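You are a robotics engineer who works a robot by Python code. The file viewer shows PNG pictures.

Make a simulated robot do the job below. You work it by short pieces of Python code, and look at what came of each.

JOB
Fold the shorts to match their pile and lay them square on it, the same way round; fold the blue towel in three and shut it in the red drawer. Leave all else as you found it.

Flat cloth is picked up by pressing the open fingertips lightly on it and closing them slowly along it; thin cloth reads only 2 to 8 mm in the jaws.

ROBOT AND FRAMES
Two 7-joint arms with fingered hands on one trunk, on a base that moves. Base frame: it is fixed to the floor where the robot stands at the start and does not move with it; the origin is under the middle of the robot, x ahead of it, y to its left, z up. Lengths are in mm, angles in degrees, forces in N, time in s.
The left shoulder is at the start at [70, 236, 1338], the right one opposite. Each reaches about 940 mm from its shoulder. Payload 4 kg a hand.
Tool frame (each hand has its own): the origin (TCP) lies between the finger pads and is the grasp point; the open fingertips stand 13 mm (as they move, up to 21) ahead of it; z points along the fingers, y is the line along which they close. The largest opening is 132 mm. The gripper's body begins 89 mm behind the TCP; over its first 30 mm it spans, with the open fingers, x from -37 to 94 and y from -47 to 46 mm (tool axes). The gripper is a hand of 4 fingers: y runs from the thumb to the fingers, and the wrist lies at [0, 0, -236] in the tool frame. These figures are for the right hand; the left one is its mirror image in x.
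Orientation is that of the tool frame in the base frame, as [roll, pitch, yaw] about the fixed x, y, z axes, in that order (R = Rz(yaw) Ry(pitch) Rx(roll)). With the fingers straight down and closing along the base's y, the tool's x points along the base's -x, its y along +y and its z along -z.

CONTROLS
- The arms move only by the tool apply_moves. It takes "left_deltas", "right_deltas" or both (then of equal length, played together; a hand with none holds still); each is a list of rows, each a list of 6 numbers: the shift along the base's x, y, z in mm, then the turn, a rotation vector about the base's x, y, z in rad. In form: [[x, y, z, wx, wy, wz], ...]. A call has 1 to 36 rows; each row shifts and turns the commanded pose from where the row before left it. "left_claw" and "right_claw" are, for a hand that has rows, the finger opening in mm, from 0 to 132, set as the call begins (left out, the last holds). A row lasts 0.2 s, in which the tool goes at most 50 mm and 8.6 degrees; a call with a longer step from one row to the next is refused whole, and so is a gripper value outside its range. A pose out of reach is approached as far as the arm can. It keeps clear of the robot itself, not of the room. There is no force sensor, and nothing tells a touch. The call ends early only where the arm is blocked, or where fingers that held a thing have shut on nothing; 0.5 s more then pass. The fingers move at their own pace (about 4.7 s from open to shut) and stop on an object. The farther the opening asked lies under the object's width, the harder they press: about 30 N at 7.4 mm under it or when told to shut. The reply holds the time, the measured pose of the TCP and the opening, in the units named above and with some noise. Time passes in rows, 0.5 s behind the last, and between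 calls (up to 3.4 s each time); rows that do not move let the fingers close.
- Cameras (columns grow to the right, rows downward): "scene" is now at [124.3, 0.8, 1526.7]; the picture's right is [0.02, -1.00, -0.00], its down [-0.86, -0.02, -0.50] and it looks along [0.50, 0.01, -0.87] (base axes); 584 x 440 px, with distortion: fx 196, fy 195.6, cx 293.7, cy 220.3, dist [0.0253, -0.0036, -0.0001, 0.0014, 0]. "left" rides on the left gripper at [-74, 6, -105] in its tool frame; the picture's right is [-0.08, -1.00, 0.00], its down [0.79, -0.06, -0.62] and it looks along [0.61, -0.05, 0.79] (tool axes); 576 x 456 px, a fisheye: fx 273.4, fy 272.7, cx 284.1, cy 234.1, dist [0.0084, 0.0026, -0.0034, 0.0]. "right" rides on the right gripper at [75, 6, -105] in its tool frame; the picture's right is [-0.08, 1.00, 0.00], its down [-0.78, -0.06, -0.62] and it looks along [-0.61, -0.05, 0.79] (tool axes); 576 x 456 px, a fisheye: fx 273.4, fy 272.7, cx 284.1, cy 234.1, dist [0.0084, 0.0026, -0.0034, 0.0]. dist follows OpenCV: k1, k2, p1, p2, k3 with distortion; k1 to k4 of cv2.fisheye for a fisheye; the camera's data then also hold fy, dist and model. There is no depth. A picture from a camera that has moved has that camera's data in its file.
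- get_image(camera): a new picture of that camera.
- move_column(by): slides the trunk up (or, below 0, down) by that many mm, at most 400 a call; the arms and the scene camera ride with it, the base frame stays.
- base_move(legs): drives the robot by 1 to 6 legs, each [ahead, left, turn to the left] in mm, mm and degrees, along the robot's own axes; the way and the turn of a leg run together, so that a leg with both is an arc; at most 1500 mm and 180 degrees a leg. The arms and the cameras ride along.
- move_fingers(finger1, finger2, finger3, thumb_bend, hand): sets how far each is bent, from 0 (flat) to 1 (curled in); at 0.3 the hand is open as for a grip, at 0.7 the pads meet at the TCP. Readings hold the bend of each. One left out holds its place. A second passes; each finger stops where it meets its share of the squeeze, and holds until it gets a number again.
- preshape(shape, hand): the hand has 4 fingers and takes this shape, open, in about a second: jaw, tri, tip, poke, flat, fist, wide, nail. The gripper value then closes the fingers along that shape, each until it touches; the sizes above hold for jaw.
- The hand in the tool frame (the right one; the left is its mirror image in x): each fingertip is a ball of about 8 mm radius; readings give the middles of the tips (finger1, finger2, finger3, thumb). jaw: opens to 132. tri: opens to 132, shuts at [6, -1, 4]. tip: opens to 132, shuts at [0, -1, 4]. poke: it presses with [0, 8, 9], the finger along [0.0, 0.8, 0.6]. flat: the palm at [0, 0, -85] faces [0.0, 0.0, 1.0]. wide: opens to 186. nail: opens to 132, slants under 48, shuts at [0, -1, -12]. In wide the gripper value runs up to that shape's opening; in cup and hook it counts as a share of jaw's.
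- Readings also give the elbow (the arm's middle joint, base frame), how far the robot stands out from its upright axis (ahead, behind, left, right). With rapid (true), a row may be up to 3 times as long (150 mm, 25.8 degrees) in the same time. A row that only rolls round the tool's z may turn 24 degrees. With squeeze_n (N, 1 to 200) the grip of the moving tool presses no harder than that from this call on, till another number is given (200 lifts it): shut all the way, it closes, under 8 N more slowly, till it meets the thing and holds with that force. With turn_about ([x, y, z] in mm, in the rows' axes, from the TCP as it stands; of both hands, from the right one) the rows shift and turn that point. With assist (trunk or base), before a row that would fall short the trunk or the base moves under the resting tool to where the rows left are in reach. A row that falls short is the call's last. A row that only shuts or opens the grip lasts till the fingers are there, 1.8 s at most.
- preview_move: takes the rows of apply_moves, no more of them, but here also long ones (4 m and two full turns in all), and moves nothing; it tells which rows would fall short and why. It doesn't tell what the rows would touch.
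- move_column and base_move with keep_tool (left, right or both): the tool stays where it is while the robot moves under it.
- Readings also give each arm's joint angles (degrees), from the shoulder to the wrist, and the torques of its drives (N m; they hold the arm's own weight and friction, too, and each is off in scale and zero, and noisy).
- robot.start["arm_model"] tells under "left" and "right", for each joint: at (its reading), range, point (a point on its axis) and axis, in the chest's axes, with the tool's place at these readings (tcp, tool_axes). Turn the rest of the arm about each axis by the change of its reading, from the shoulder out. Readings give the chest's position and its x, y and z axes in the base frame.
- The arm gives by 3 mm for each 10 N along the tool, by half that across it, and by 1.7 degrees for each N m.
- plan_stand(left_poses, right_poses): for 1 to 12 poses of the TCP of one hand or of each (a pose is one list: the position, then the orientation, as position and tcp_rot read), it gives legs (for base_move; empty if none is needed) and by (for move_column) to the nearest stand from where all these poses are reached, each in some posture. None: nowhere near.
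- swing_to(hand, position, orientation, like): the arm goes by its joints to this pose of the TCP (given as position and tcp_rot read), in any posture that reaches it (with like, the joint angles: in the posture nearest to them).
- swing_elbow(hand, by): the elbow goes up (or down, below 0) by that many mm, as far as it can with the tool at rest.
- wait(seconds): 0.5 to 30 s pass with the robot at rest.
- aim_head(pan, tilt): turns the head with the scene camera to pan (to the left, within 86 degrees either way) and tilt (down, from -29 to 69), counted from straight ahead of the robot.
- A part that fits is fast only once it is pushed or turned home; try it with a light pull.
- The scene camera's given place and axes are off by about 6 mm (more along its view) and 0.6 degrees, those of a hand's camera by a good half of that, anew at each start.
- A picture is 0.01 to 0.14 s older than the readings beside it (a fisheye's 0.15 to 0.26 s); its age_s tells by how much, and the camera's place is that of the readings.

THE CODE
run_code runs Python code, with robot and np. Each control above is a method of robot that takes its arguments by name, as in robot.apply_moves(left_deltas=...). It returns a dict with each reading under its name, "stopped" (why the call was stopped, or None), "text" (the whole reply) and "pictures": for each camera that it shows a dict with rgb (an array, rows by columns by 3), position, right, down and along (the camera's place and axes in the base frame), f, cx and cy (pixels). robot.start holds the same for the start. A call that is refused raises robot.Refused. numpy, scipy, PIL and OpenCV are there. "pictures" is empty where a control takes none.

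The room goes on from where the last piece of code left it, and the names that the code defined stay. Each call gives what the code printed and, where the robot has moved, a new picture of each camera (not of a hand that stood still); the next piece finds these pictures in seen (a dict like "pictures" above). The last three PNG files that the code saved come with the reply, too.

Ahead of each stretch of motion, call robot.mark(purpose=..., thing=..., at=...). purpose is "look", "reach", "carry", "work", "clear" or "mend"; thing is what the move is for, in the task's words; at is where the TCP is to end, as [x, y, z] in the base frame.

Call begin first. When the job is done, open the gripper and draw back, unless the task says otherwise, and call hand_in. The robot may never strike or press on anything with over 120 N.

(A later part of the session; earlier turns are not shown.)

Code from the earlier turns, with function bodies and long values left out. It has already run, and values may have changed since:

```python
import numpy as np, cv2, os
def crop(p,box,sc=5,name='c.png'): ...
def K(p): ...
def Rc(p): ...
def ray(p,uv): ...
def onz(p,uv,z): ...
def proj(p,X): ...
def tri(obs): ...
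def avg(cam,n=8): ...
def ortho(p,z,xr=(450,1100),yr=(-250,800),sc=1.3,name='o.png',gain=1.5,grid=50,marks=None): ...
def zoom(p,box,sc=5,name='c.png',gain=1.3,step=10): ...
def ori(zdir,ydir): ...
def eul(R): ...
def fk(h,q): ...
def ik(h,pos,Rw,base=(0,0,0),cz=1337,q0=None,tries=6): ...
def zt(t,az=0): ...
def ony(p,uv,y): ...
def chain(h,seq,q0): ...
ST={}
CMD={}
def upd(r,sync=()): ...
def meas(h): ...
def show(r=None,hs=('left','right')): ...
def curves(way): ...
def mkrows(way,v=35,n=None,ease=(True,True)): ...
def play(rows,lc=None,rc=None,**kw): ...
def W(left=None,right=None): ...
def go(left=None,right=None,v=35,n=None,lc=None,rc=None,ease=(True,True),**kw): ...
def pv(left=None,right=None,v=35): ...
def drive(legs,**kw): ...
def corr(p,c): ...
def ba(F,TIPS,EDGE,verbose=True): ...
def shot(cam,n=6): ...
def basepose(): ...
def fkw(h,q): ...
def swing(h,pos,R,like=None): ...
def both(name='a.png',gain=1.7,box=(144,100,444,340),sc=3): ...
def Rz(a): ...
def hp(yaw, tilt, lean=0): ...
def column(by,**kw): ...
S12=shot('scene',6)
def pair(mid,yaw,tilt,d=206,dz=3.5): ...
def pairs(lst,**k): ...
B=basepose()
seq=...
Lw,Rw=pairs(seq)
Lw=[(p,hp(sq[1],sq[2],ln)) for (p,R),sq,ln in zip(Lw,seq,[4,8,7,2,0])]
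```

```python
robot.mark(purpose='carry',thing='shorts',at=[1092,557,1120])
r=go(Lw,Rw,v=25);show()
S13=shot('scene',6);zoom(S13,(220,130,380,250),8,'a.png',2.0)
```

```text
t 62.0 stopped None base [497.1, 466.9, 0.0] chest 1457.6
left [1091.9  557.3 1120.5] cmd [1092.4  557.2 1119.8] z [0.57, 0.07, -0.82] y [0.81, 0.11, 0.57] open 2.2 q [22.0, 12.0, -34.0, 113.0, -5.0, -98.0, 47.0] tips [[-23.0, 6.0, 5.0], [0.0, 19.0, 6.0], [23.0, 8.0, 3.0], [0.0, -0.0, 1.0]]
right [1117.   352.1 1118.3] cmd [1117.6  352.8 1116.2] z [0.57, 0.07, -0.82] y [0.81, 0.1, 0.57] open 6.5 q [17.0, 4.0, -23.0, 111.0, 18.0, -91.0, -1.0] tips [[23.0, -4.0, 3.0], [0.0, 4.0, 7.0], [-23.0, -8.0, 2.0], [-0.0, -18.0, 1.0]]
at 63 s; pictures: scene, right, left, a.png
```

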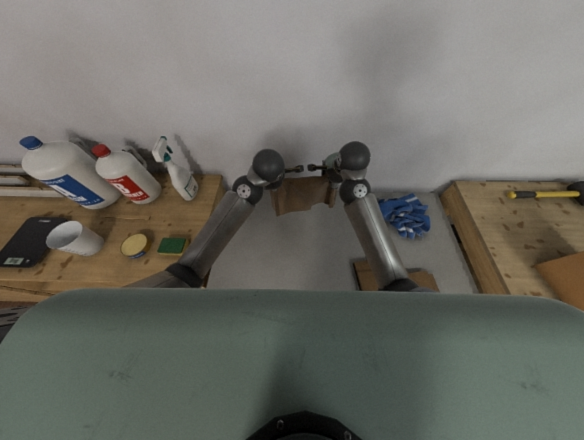

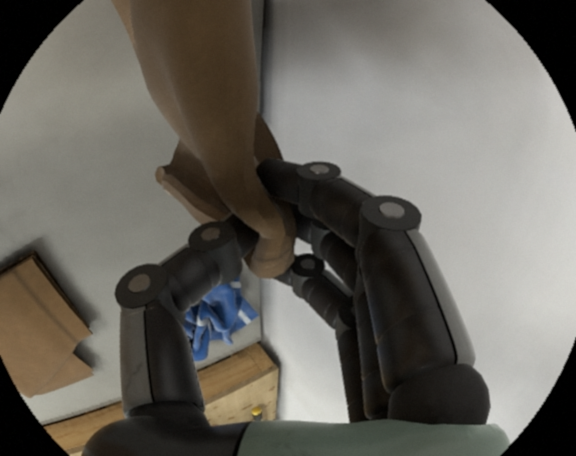

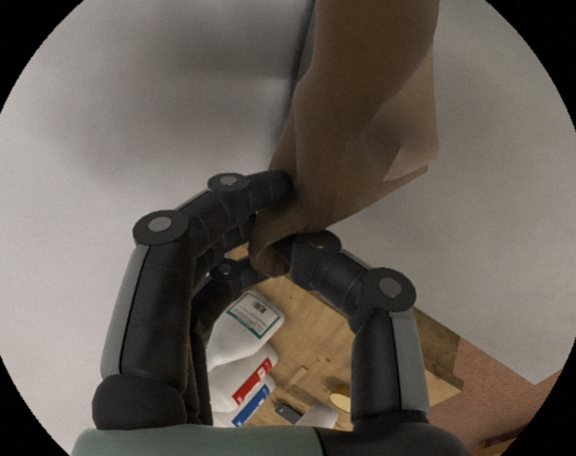

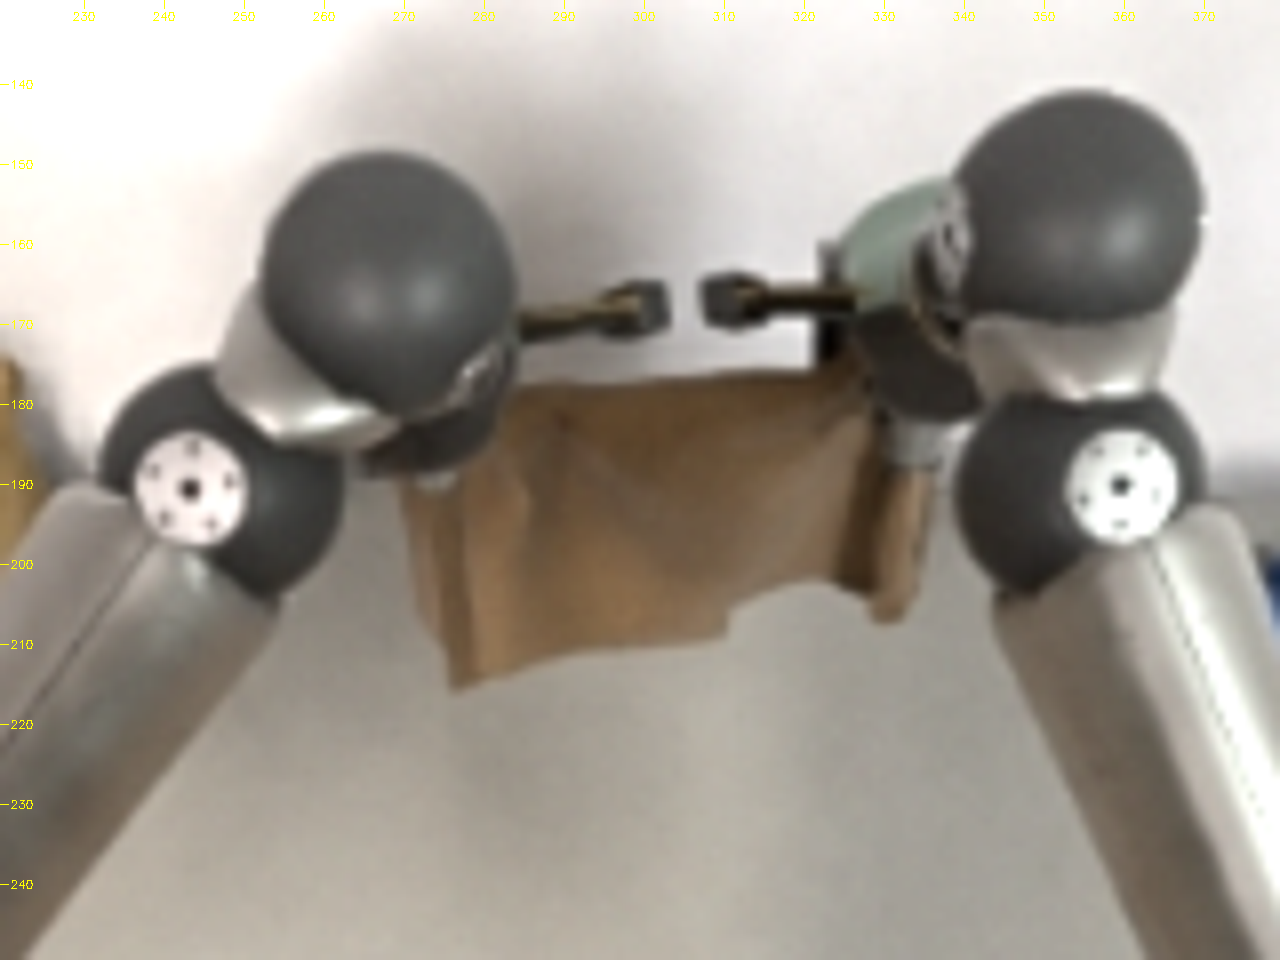

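```python
robot.mark(purpose='carry',thing='shorts',at=[912,185,1120])
r=drive([[-180,-372,0]]);show()
S14=shot('scene',8);L14=shot('left',4);R14=shot('right',4);zoom(S14,(220,140,380,295),8,'a.png',2.0)
ortho(S14,820,(560,1000),(-200,300),2,'b.png',2.0)
```

```text
t 66.1 stopped None base [316.4, 97.3, 0.2] chest 1457.6
left [ 911.9  189.  1120.6] cmd [ 911.9  189.  1120.6] z [0.57, 0.08, -0.82] y [0.81, 0.11, 0.57] open 2.2 q [22.0, 12.0, -34.0, 113.0, -5.0, -98.0, 47.0] tips [[-23.0, 6.0, 5.0], [0.0, 19.0, 6.0], [23.0, 8.0, 3.0], [0.0, -0.0, 1.0]]
right [ 937.6  -16.6 1117.5] cmd [ 937.6  -16.6 1117.5] z [0.57, 0.07, -0.82] y [0.81, 0.1, 0.57] open 6.5 q [17.0, 4.0, -23.0, 111.0, 18.0, -91.0, -1.0] tips [[23.0, -4.0, 3.0], [0.0, 4.0, 7.0], [-23.0, -8.0, 2.0], [-0.0, -18.0, 1.0]]
at 69 s; pictures: scene, right, left, a.png, b.png
```

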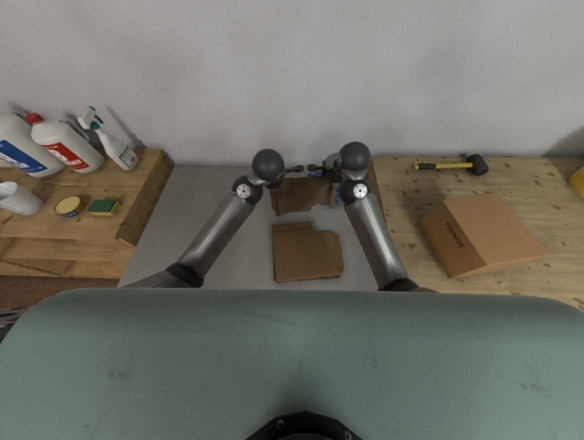

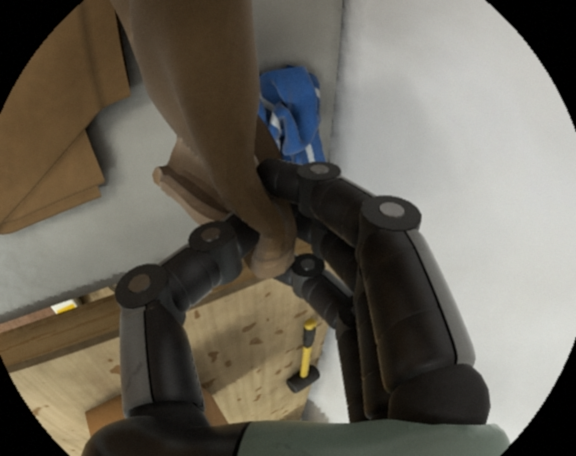

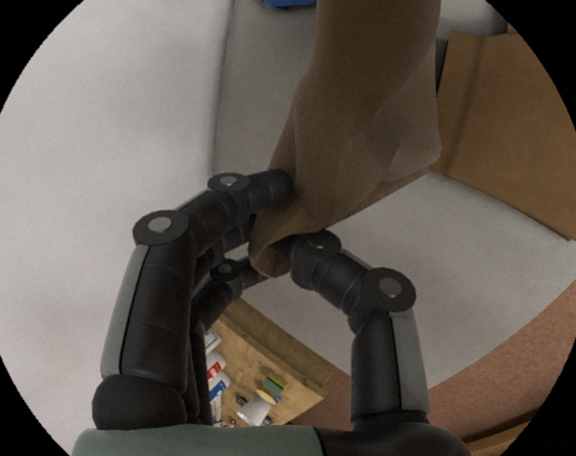

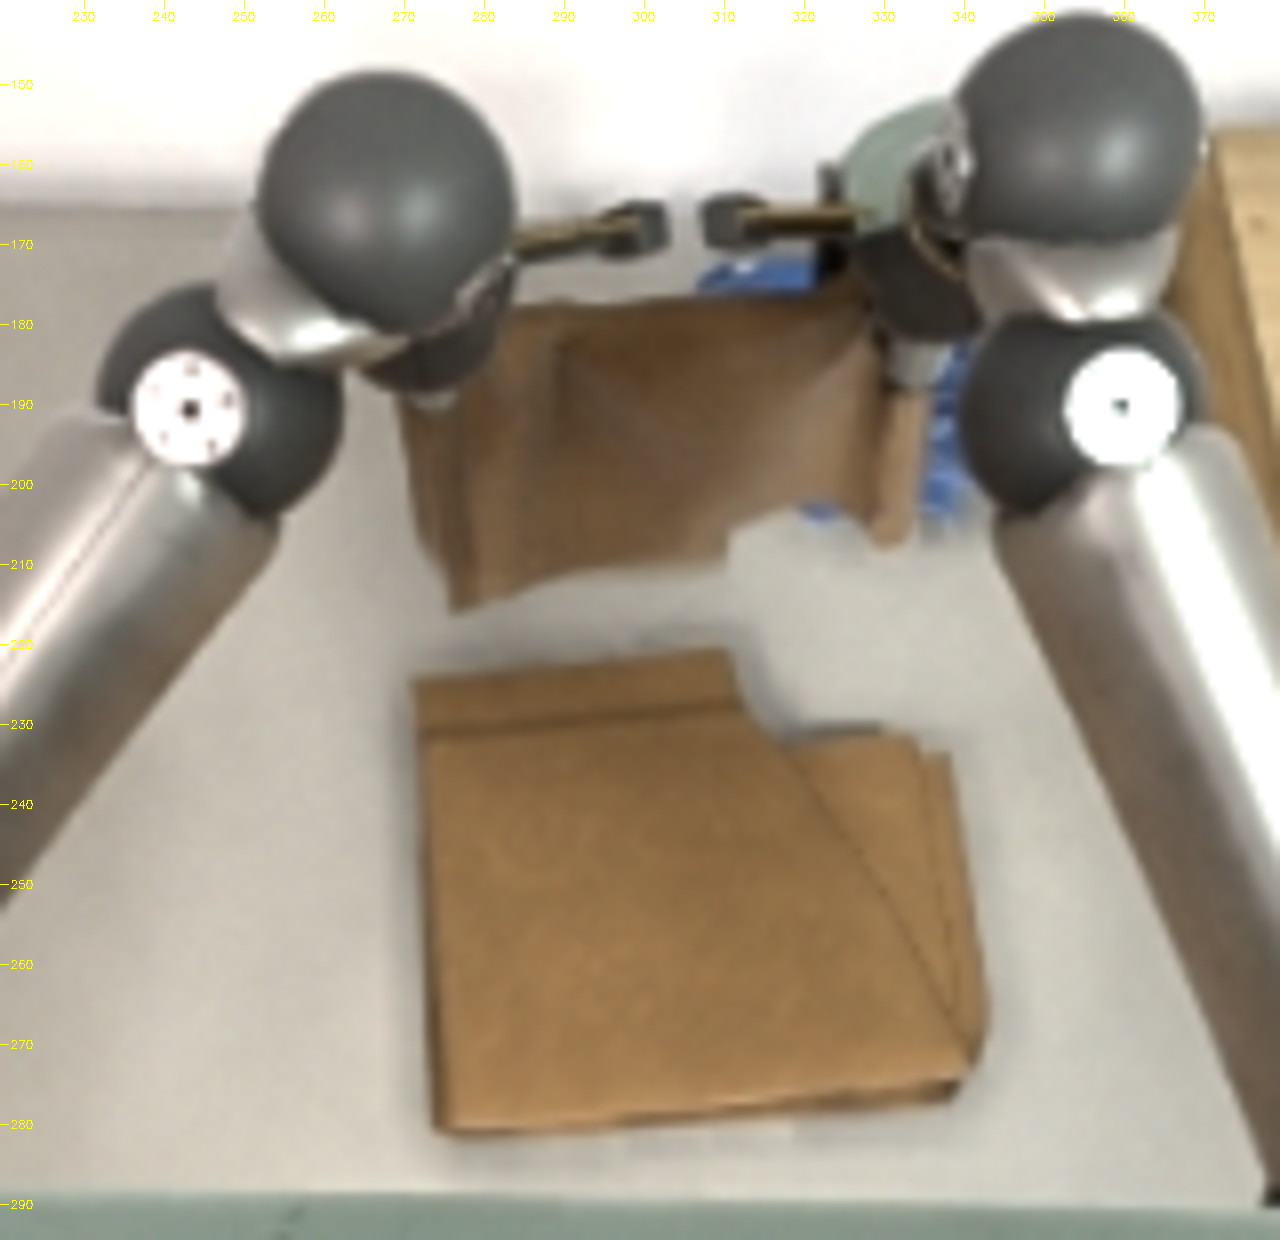

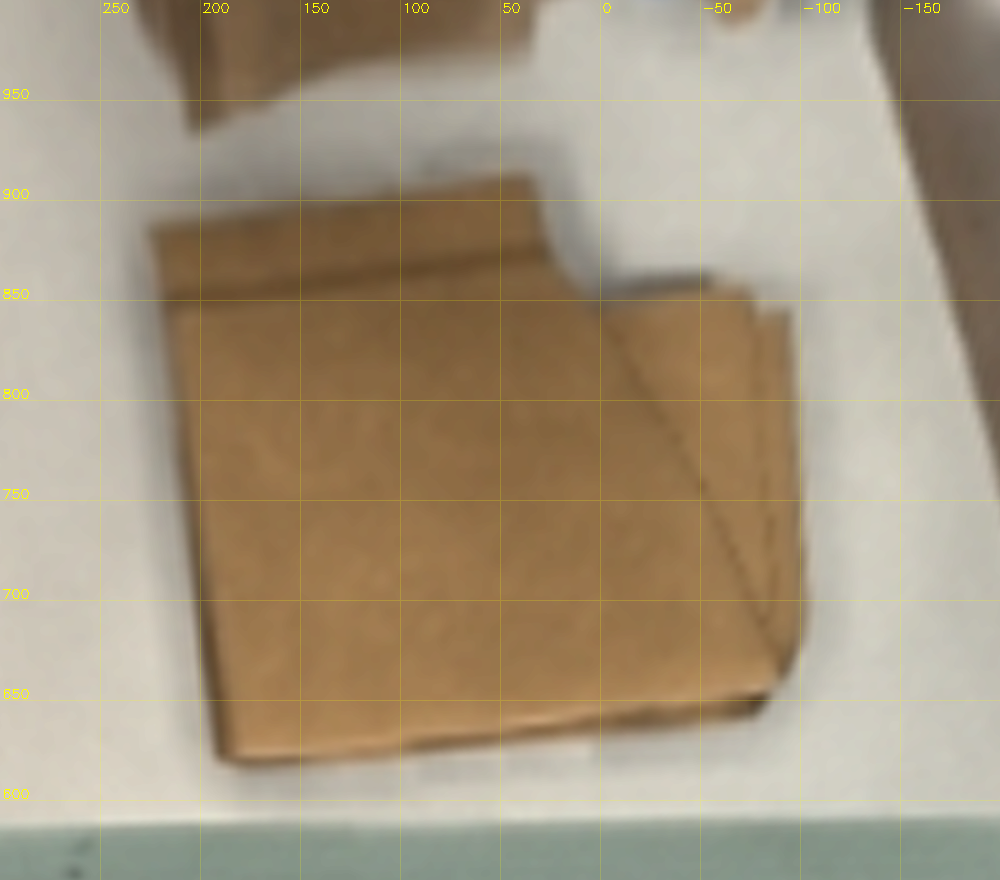

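```python
print('hem inner',*tri([(S14,(276,216)),(L14,(427,170))]))
print('hem inner2',*tri([(S14,(280,214.5)),(L14,(439,152))]))
print('hem outer',*tri([(S14,(330.5,207.8)),(R14,(157,173))]))
def onx(p,uv,x):
    d=ray(p,uv); o=np.array(p['position'],float); return o+d*((x-o[0])/d[:,0])[:,None]
print('waist outer',onx(S14,[(310,209.5),(290,210.5),(273,209)],945))
zoom(L14,(240,0,500,280),4,'a.png',2.2,20);zoom(R14,(90,0,330,290),4,'b.png',2.2,20)
```

```text
hem inner [867.3 190.4 934.3] [array([-0.2, -0.1]), array([ 0.5, -0.5])]
hem inner2 [865.5 168.5 948.4] [array([0.7, 0.2]), array([-1.9,  2.6])]
hem outer [911.7 -43.2 936. ] [array([-0.5,  0.2]), array([1.1, 2.2])]
waist outer [[945.   39.1 869.7]
 [945.  134.5 857.7]
 [945.  215.6 868.3]]
at 69 s; pictures: a.png, b.png
```

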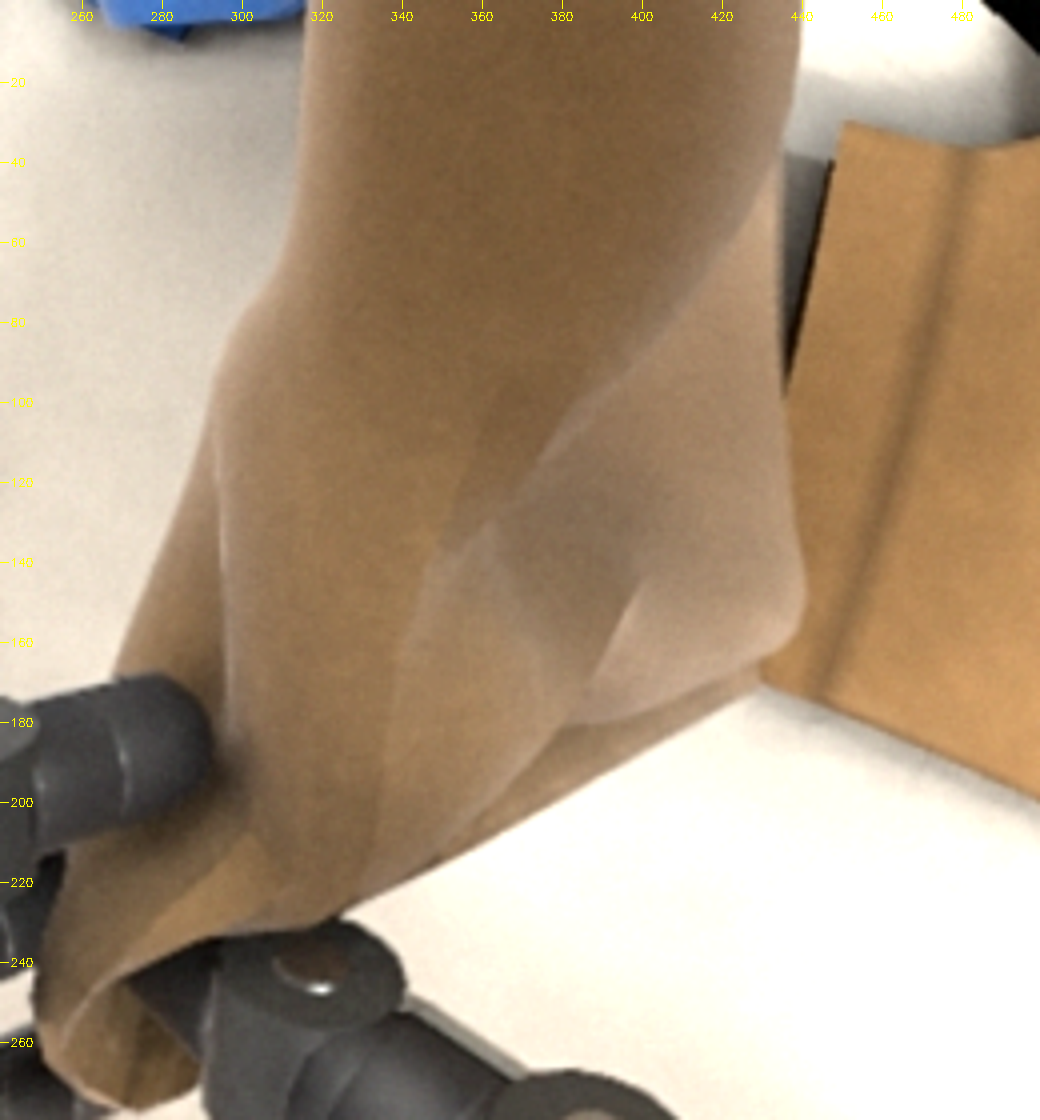

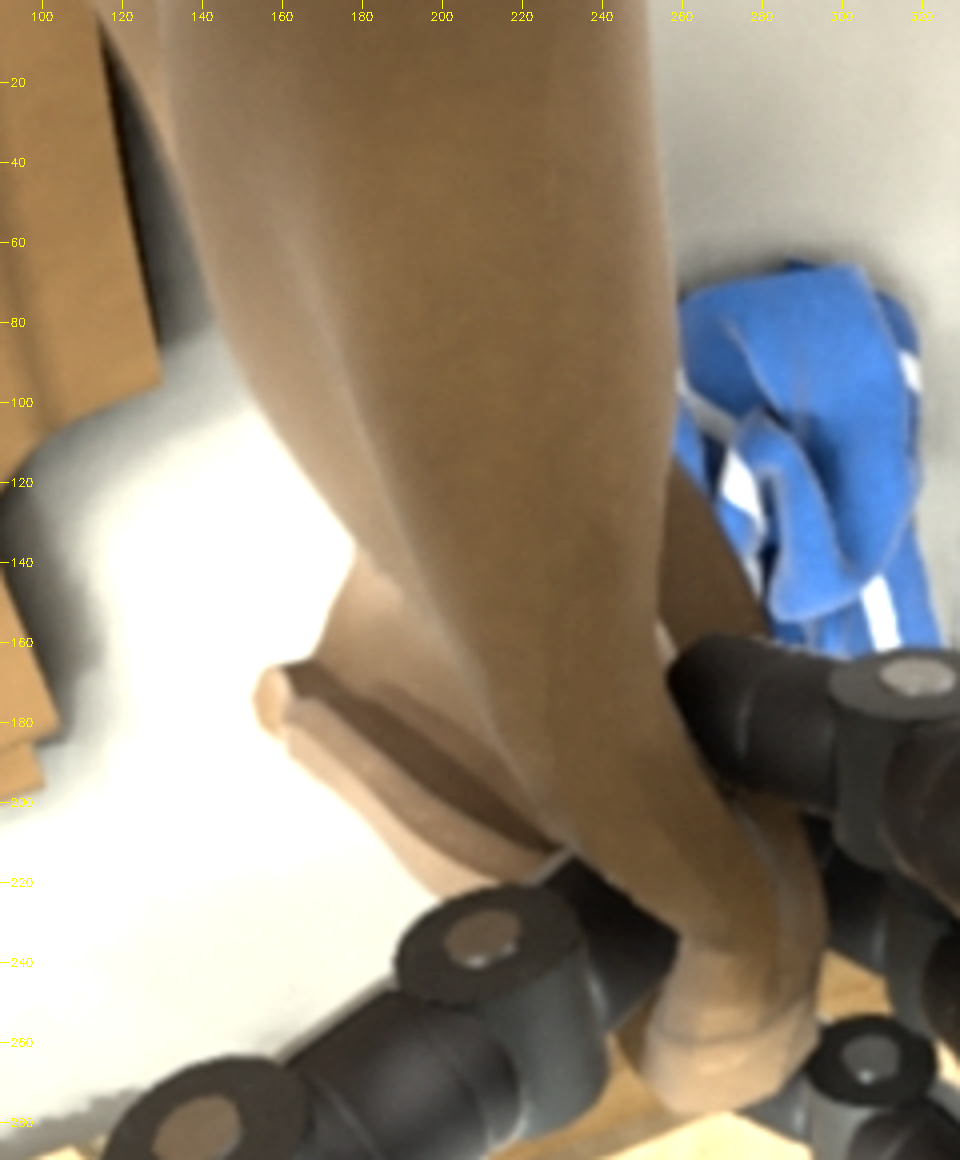

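```python
def lay(x,z,t): return ([x,50+(x-654)*.123,z],7,t)
Lw,Rw=pairs([lay(958,1068,35),lay(922,1008,35),lay(870,992,36),lay(820,982,38)],dz=5)
robot.mark(purpose='carry',thing='shorts',at=[641,152,852])
r=go(Lw,Rw,v=20);show()
S15=shot('scene',8);zoom(S15,(220,170,380,295),8,'a.png',2.0)
```

```text
t 72.2 stopped None base [316.4, 97.3, 0.2] chest 1457.6
left [806.6 173.3 984.2] cmd [807.4 172.7 984.5] z [0.61, 0.07, -0.79] y [0.78, 0.1, 0.61] open 2.0 q [32.0, 33.0, -80.0, 115.0, 14.0, -85.0, 74.0] tips [[-23.0, 5.0, 4.0], [0.0, 19.0, 6.0], [23.0, 8.0, 3.0], [0.0, -0.0, 1.0]]
right [832.3 -31.2 979.8] cmd [832.6 -31.8 979.5] z [0.61, 0.07, -0.79] y [0.78, 0.1, 0.62] open 6.4 q [-10.0, 9.0, -24.0, 116.0, 21.0, -66.0, -2.0] tips [[23.0, -4.0, 3.0], [0.0, 4.0, 7.0], [-23.0, -8.0, 2.0], [-0.0, -16.0, 1.0]]
at 72 s; pictures: scene, right, left, a.png
```

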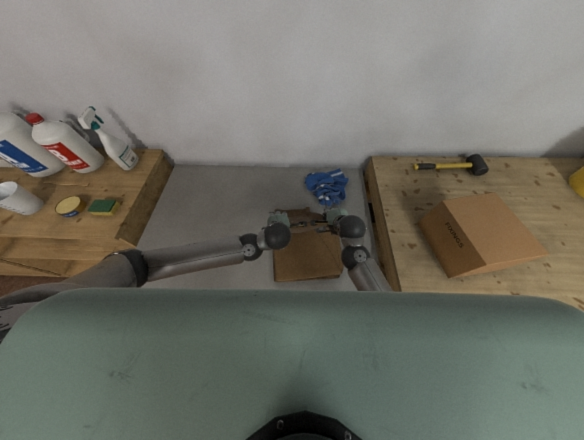

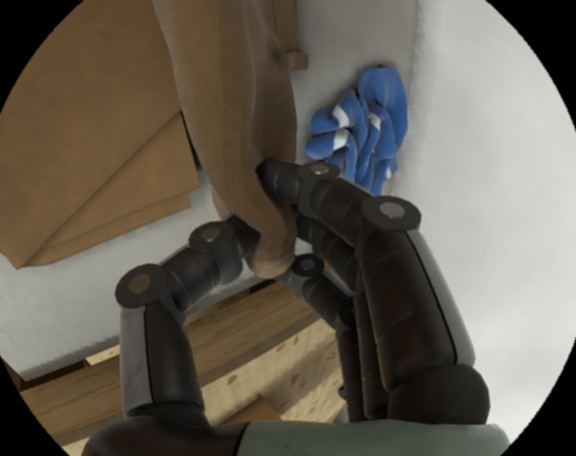

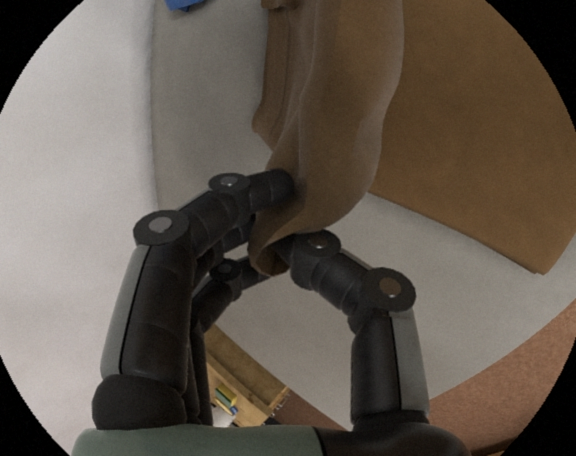

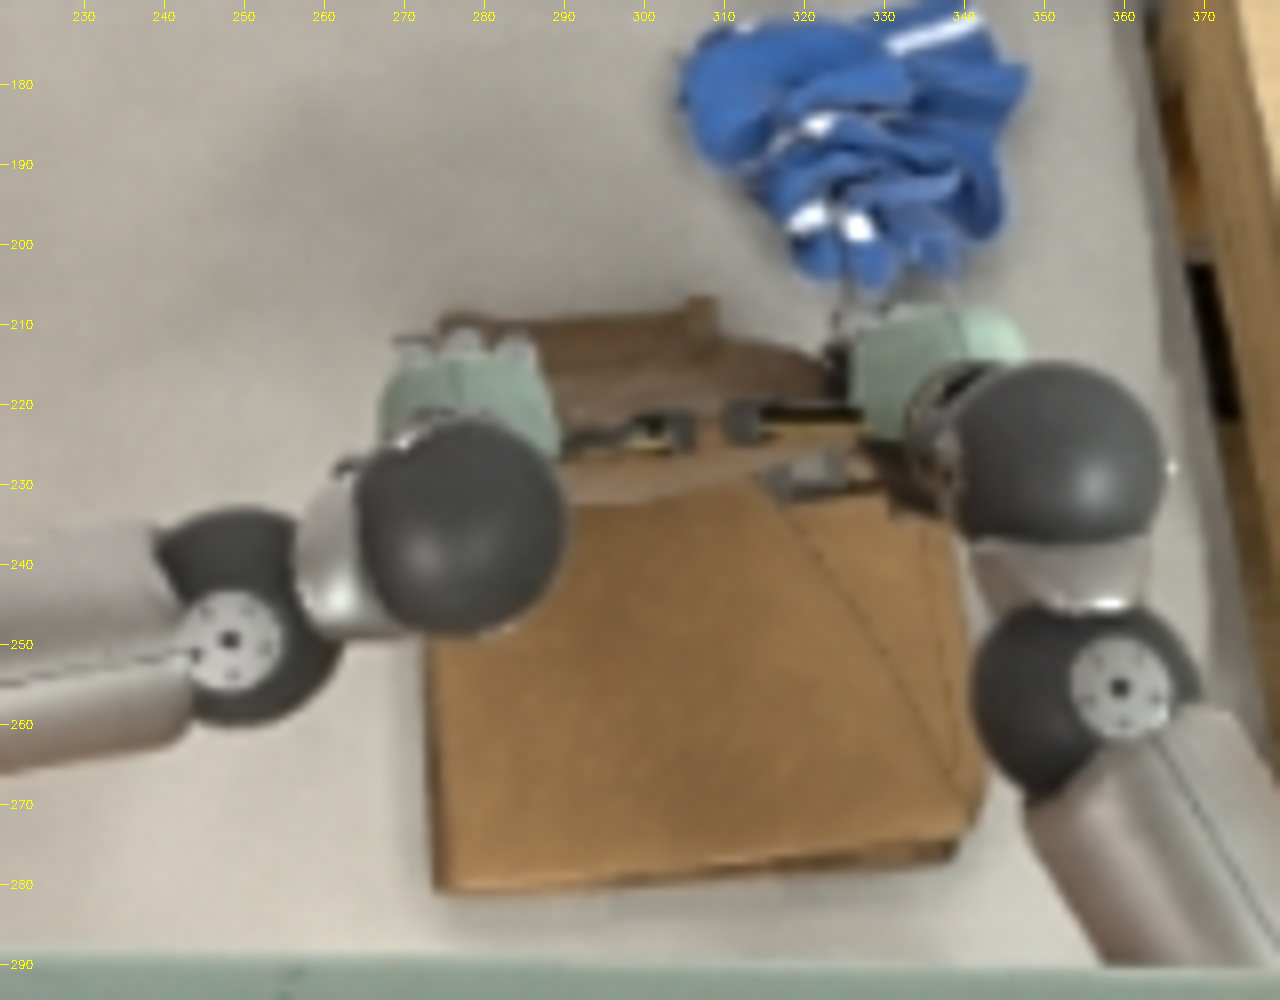

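```python
Lw,Rw=pairs([lay(765,950,42),lay(715,905,46),lay(672,860,50)],dz=4)
r=go(Lw,Rw,v=20);show()
S16=shot('scene',8);ortho(S16,835,(560,1020),(-200,300),2,'a.png',2.0)
```

```text
t 75.0 stopped None base [316.4, 97.3, 0.2] chest 1457.7
left [658.9 154.9 862.2] cmd [659.4 154.4 862. ] z [0.76, 0.09, -0.64] y [0.64, 0.08, 0.77] open 1.9 q [55.0, 6.0, -147.0, 102.0, 16.0, -97.0, 134.0] tips [[-23.0, 5.0, 4.0], [0.0, 19.0, 6.0], [23.0, 8.0, 3.0], [0.0, -0.0, 1.0]]
right [684.4 -49.5 859.2] cmd [684.6 -50.  858. ] z [0.76, 0.09, -0.64] y [0.64, 0.08, 0.77] open 6.4 q [-34.0, 16.0, -28.0, 107.0, 23.0, -20.0, 6.0] tips [[23.0, -2.0, 3.0], [0.0, 5.0, 6.0], [-23.0, -8.0, 2.0], [-0.0, -16.0, 1.0]]
at 75 s; pictures: scene, right, left, a.png
```

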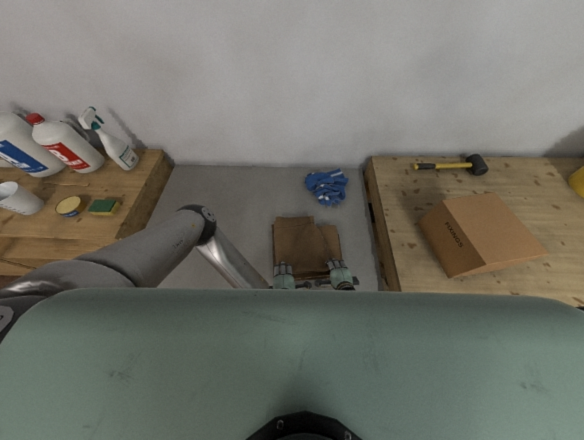

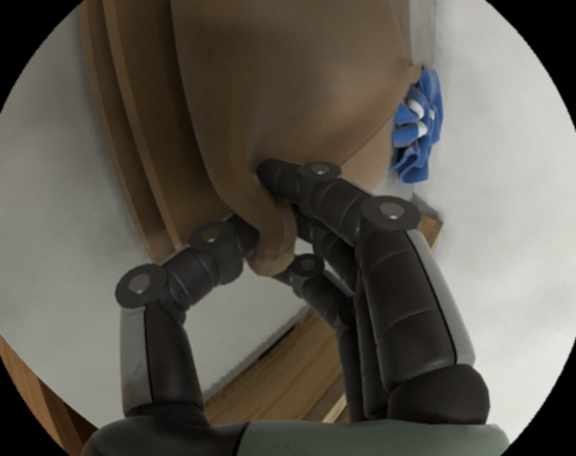

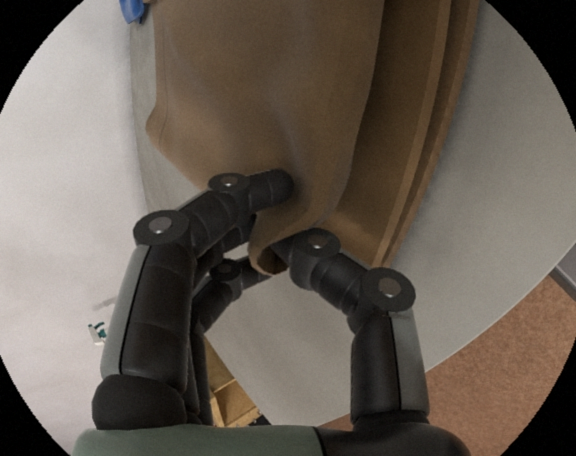

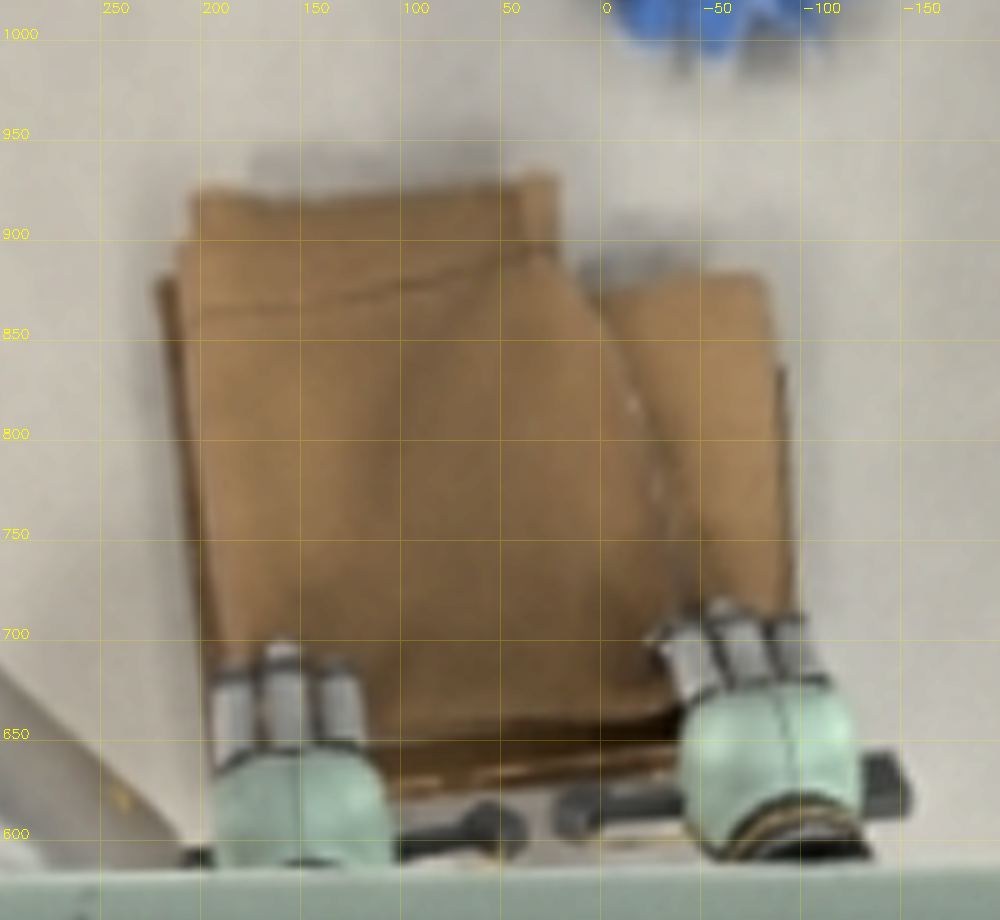

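```python
print(ST['left_elbow'],ST['right_elbow'])
Lw,Rw=pairs([([649,53,851],6,50)],dz=4)
pv(Lw,Rw,v=10)
```

```text
[655.0, 351.0, 1236.0] [221.0, -224.0, 1164.0]
4 rows: every row is in reach
left fingertips at the last pose, as now bent (base frame): [[646.0, 134.0, 854.0], [654.0, 158.0, 863.0], [643.0, 180.0, 858.0], [638.0, 156.0, 851.0]]
right fingertips at the last pose, as now bent (base frame): [[658.0, -26.0, 845.0], [668.0, -48.0, 848.0], [658.0, -72.0, 842.0], [649.0, -50.0, 835.0]]
at 75 s; pictures: scene
```

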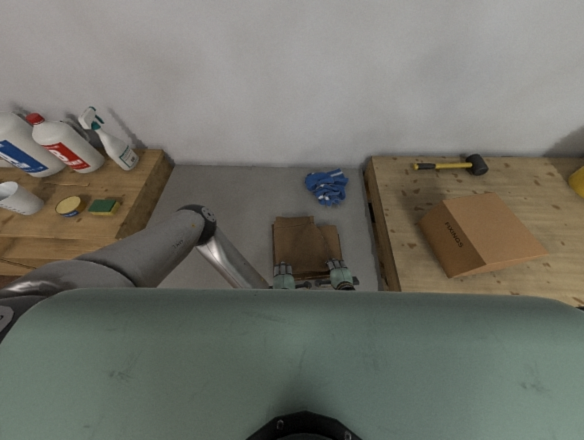

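```python
Lw,Rw=pairs([([649,53,853],6,50)],dz=-6)
r=go(Lw,Rw,v=10);show()
S17=shot('scene',8);ortho(S17,835,(560,1020),(-200,300),2,'a.png',2.0);both('b.png',2.0,(54,0,524,400),2)
```

```text
t 76.1 stopped None base [316.4, 97.3, 0.2] chest 1457.3
left [637.8 155.6 851.5] cmd [638.2 155.4 850. ] z [0.76, 0.08, -0.64] y [0.64, 0.07, 0.77] open 2.0 q [53.0, 4.0, -148.0, 101.0, 10.0, -98.0, 141.0] tips [[-22.0, 7.0, 4.0], [-0.0, 20.0, 6.0], [23.0, 8.0, 3.0], [0.0, 0.0, 1.0]]
right [660.1 -48.9 856.9] cmd [659.8 -49.4 856. ] z [0.76, 0.08, -0.64] y [0.64, 0.06, 0.77] open 6.4 q [-38.0, 16.0, -29.0, 108.0, 25.0, -17.0, 5.0] tips [[23.0, -2.0, 3.0], [0.0, 5.0, 6.0], [-23.0, -8.0, 2.0], [-0.0, -16.0, 1.0]]
at 77 s; pictures: scene, right, left, a.png, b.png
```

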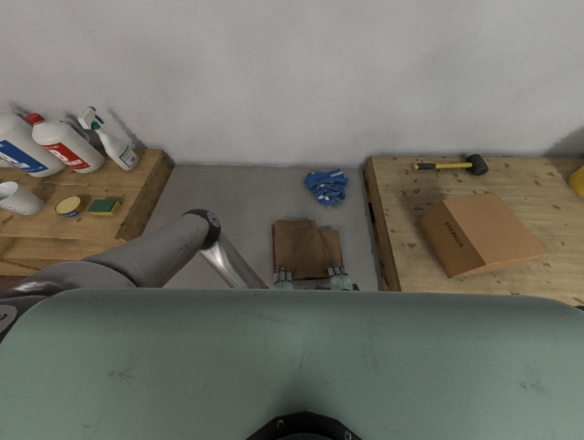

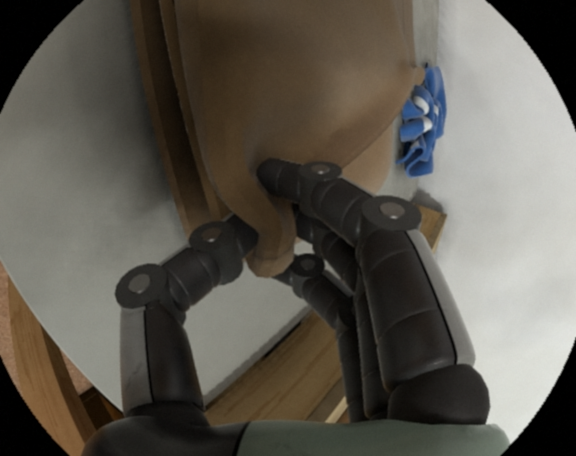

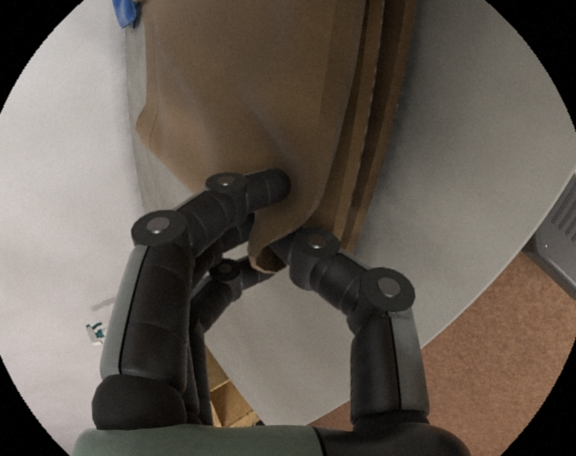

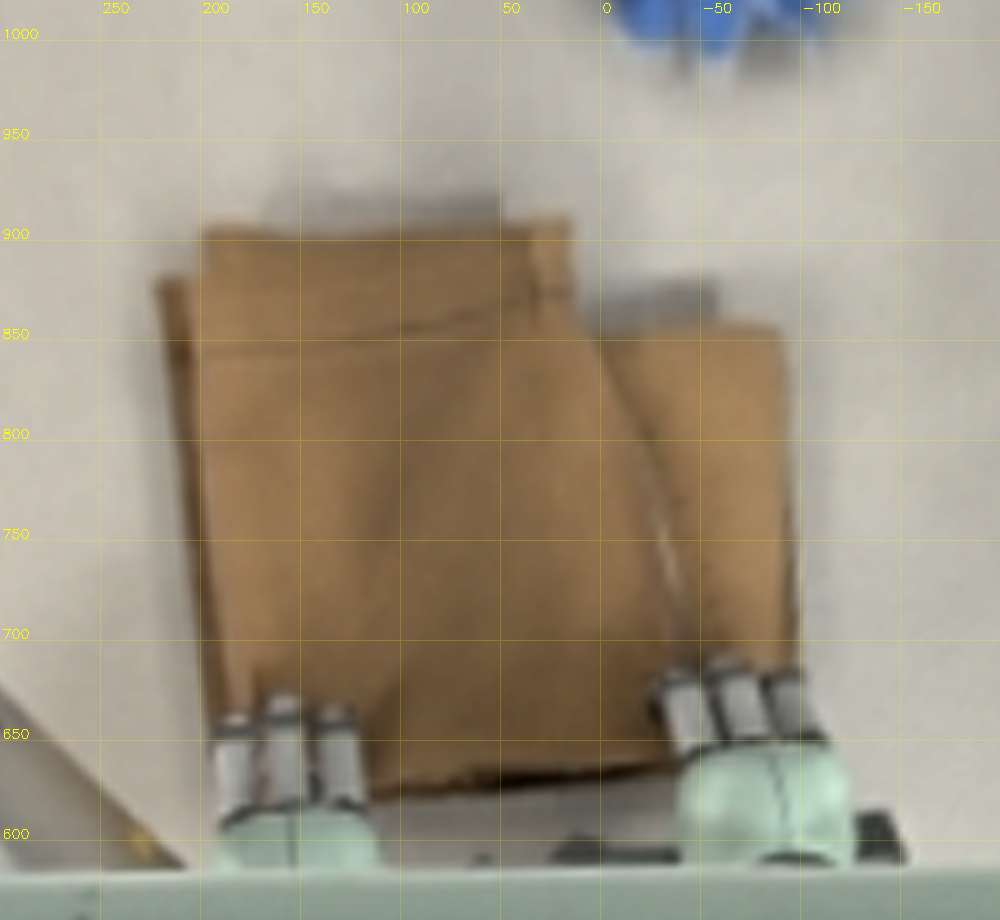

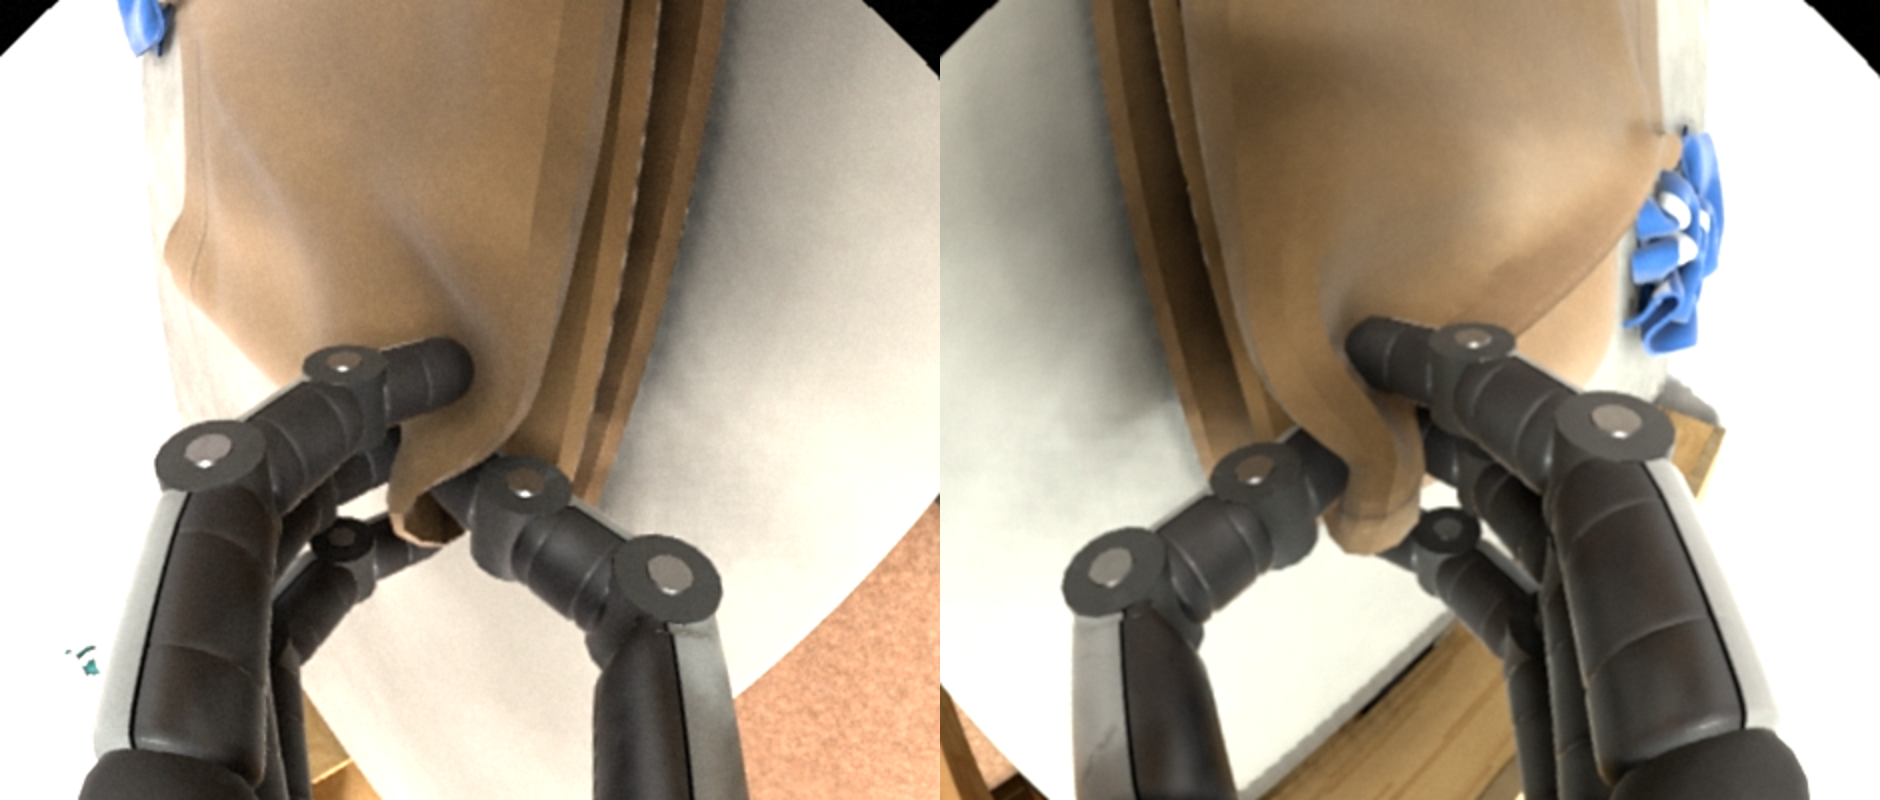

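```python
pl,Rl=CMD['left'];pr,Rr=CMD['right']
L1w=[(pl+[-7,0,7],None)];R1w=[(pr+[-8,0,4],None)]
L2w=[(pl+[-38,4,14],hp(6,46)),(pl+[-42,30,75],hp(4,30))];R2w=[(pr+[-42,-4,10],hp(6,46)),(pr+[-48,-14,70],hp(4,30))]
pv(L1w+L2w,R1w+R2w,v=15)
```

```text
11 rows: every row is in reach
left fingertips at the last pose, as now bent (base frame): [[605.0, 164.0, 925.0], [616.0, 188.0, 930.0], [603.0, 210.0, 927.0], [596.0, 186.0, 924.0]]
right fingertips at the last pose, as now bent (base frame): [[610.0, -40.0, 922.0], [619.0, -62.0, 922.0], [607.0, -86.0, 920.0], [597.0, -64.0, 916.0]]
at 77 s; pictures: scene
```

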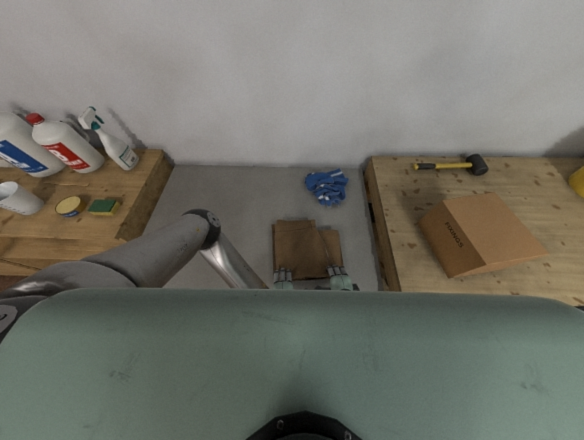

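```python
robot.mark(purpose='clear',thing='shorts',at=[596,185,925])
r=go([(pl+[-6,0,6],None)],[(pr+[-7,0,3],None)],n=7,lc=40,rc=40);show();both('b.png',1.8,(54,0,524,400),2)
```

```text
t 80.0 stopped None base [316.4, 97.3, 0.2] chest 1457.3
left [631.1 155.8 855.8] cmd [632.2 155.4 856. ] z [0.76, 0.08, -0.65] y [0.64, 0.07, 0.76] open 41.5 q [53.0, 4.0, -148.0, 102.0, 10.0, -99.0, 142.0] tips [[-23.0, 28.0, 4.0], [-0.0, 28.0, 4.0], [24.0, 28.0, 6.0], [-0.0, -31.0, 4.0]]
right [652.6 -49.  858.8] cmd [652.8 -49.4 859. ] z [0.76, 0.08, -0.64] y [0.64, 0.07, 0.77] open 41.0 q [-39.0, 16.0, -29.0, 108.0, 26.0, -17.0, 5.0] tips [[23.0, 28.0, 5.0], [-0.0, 28.0, 5.0], [-22.0, 28.0, 4.0], [0.0, -30.0, 4.0]]
at 80 s; pictures: scene, right, left, b.png
```

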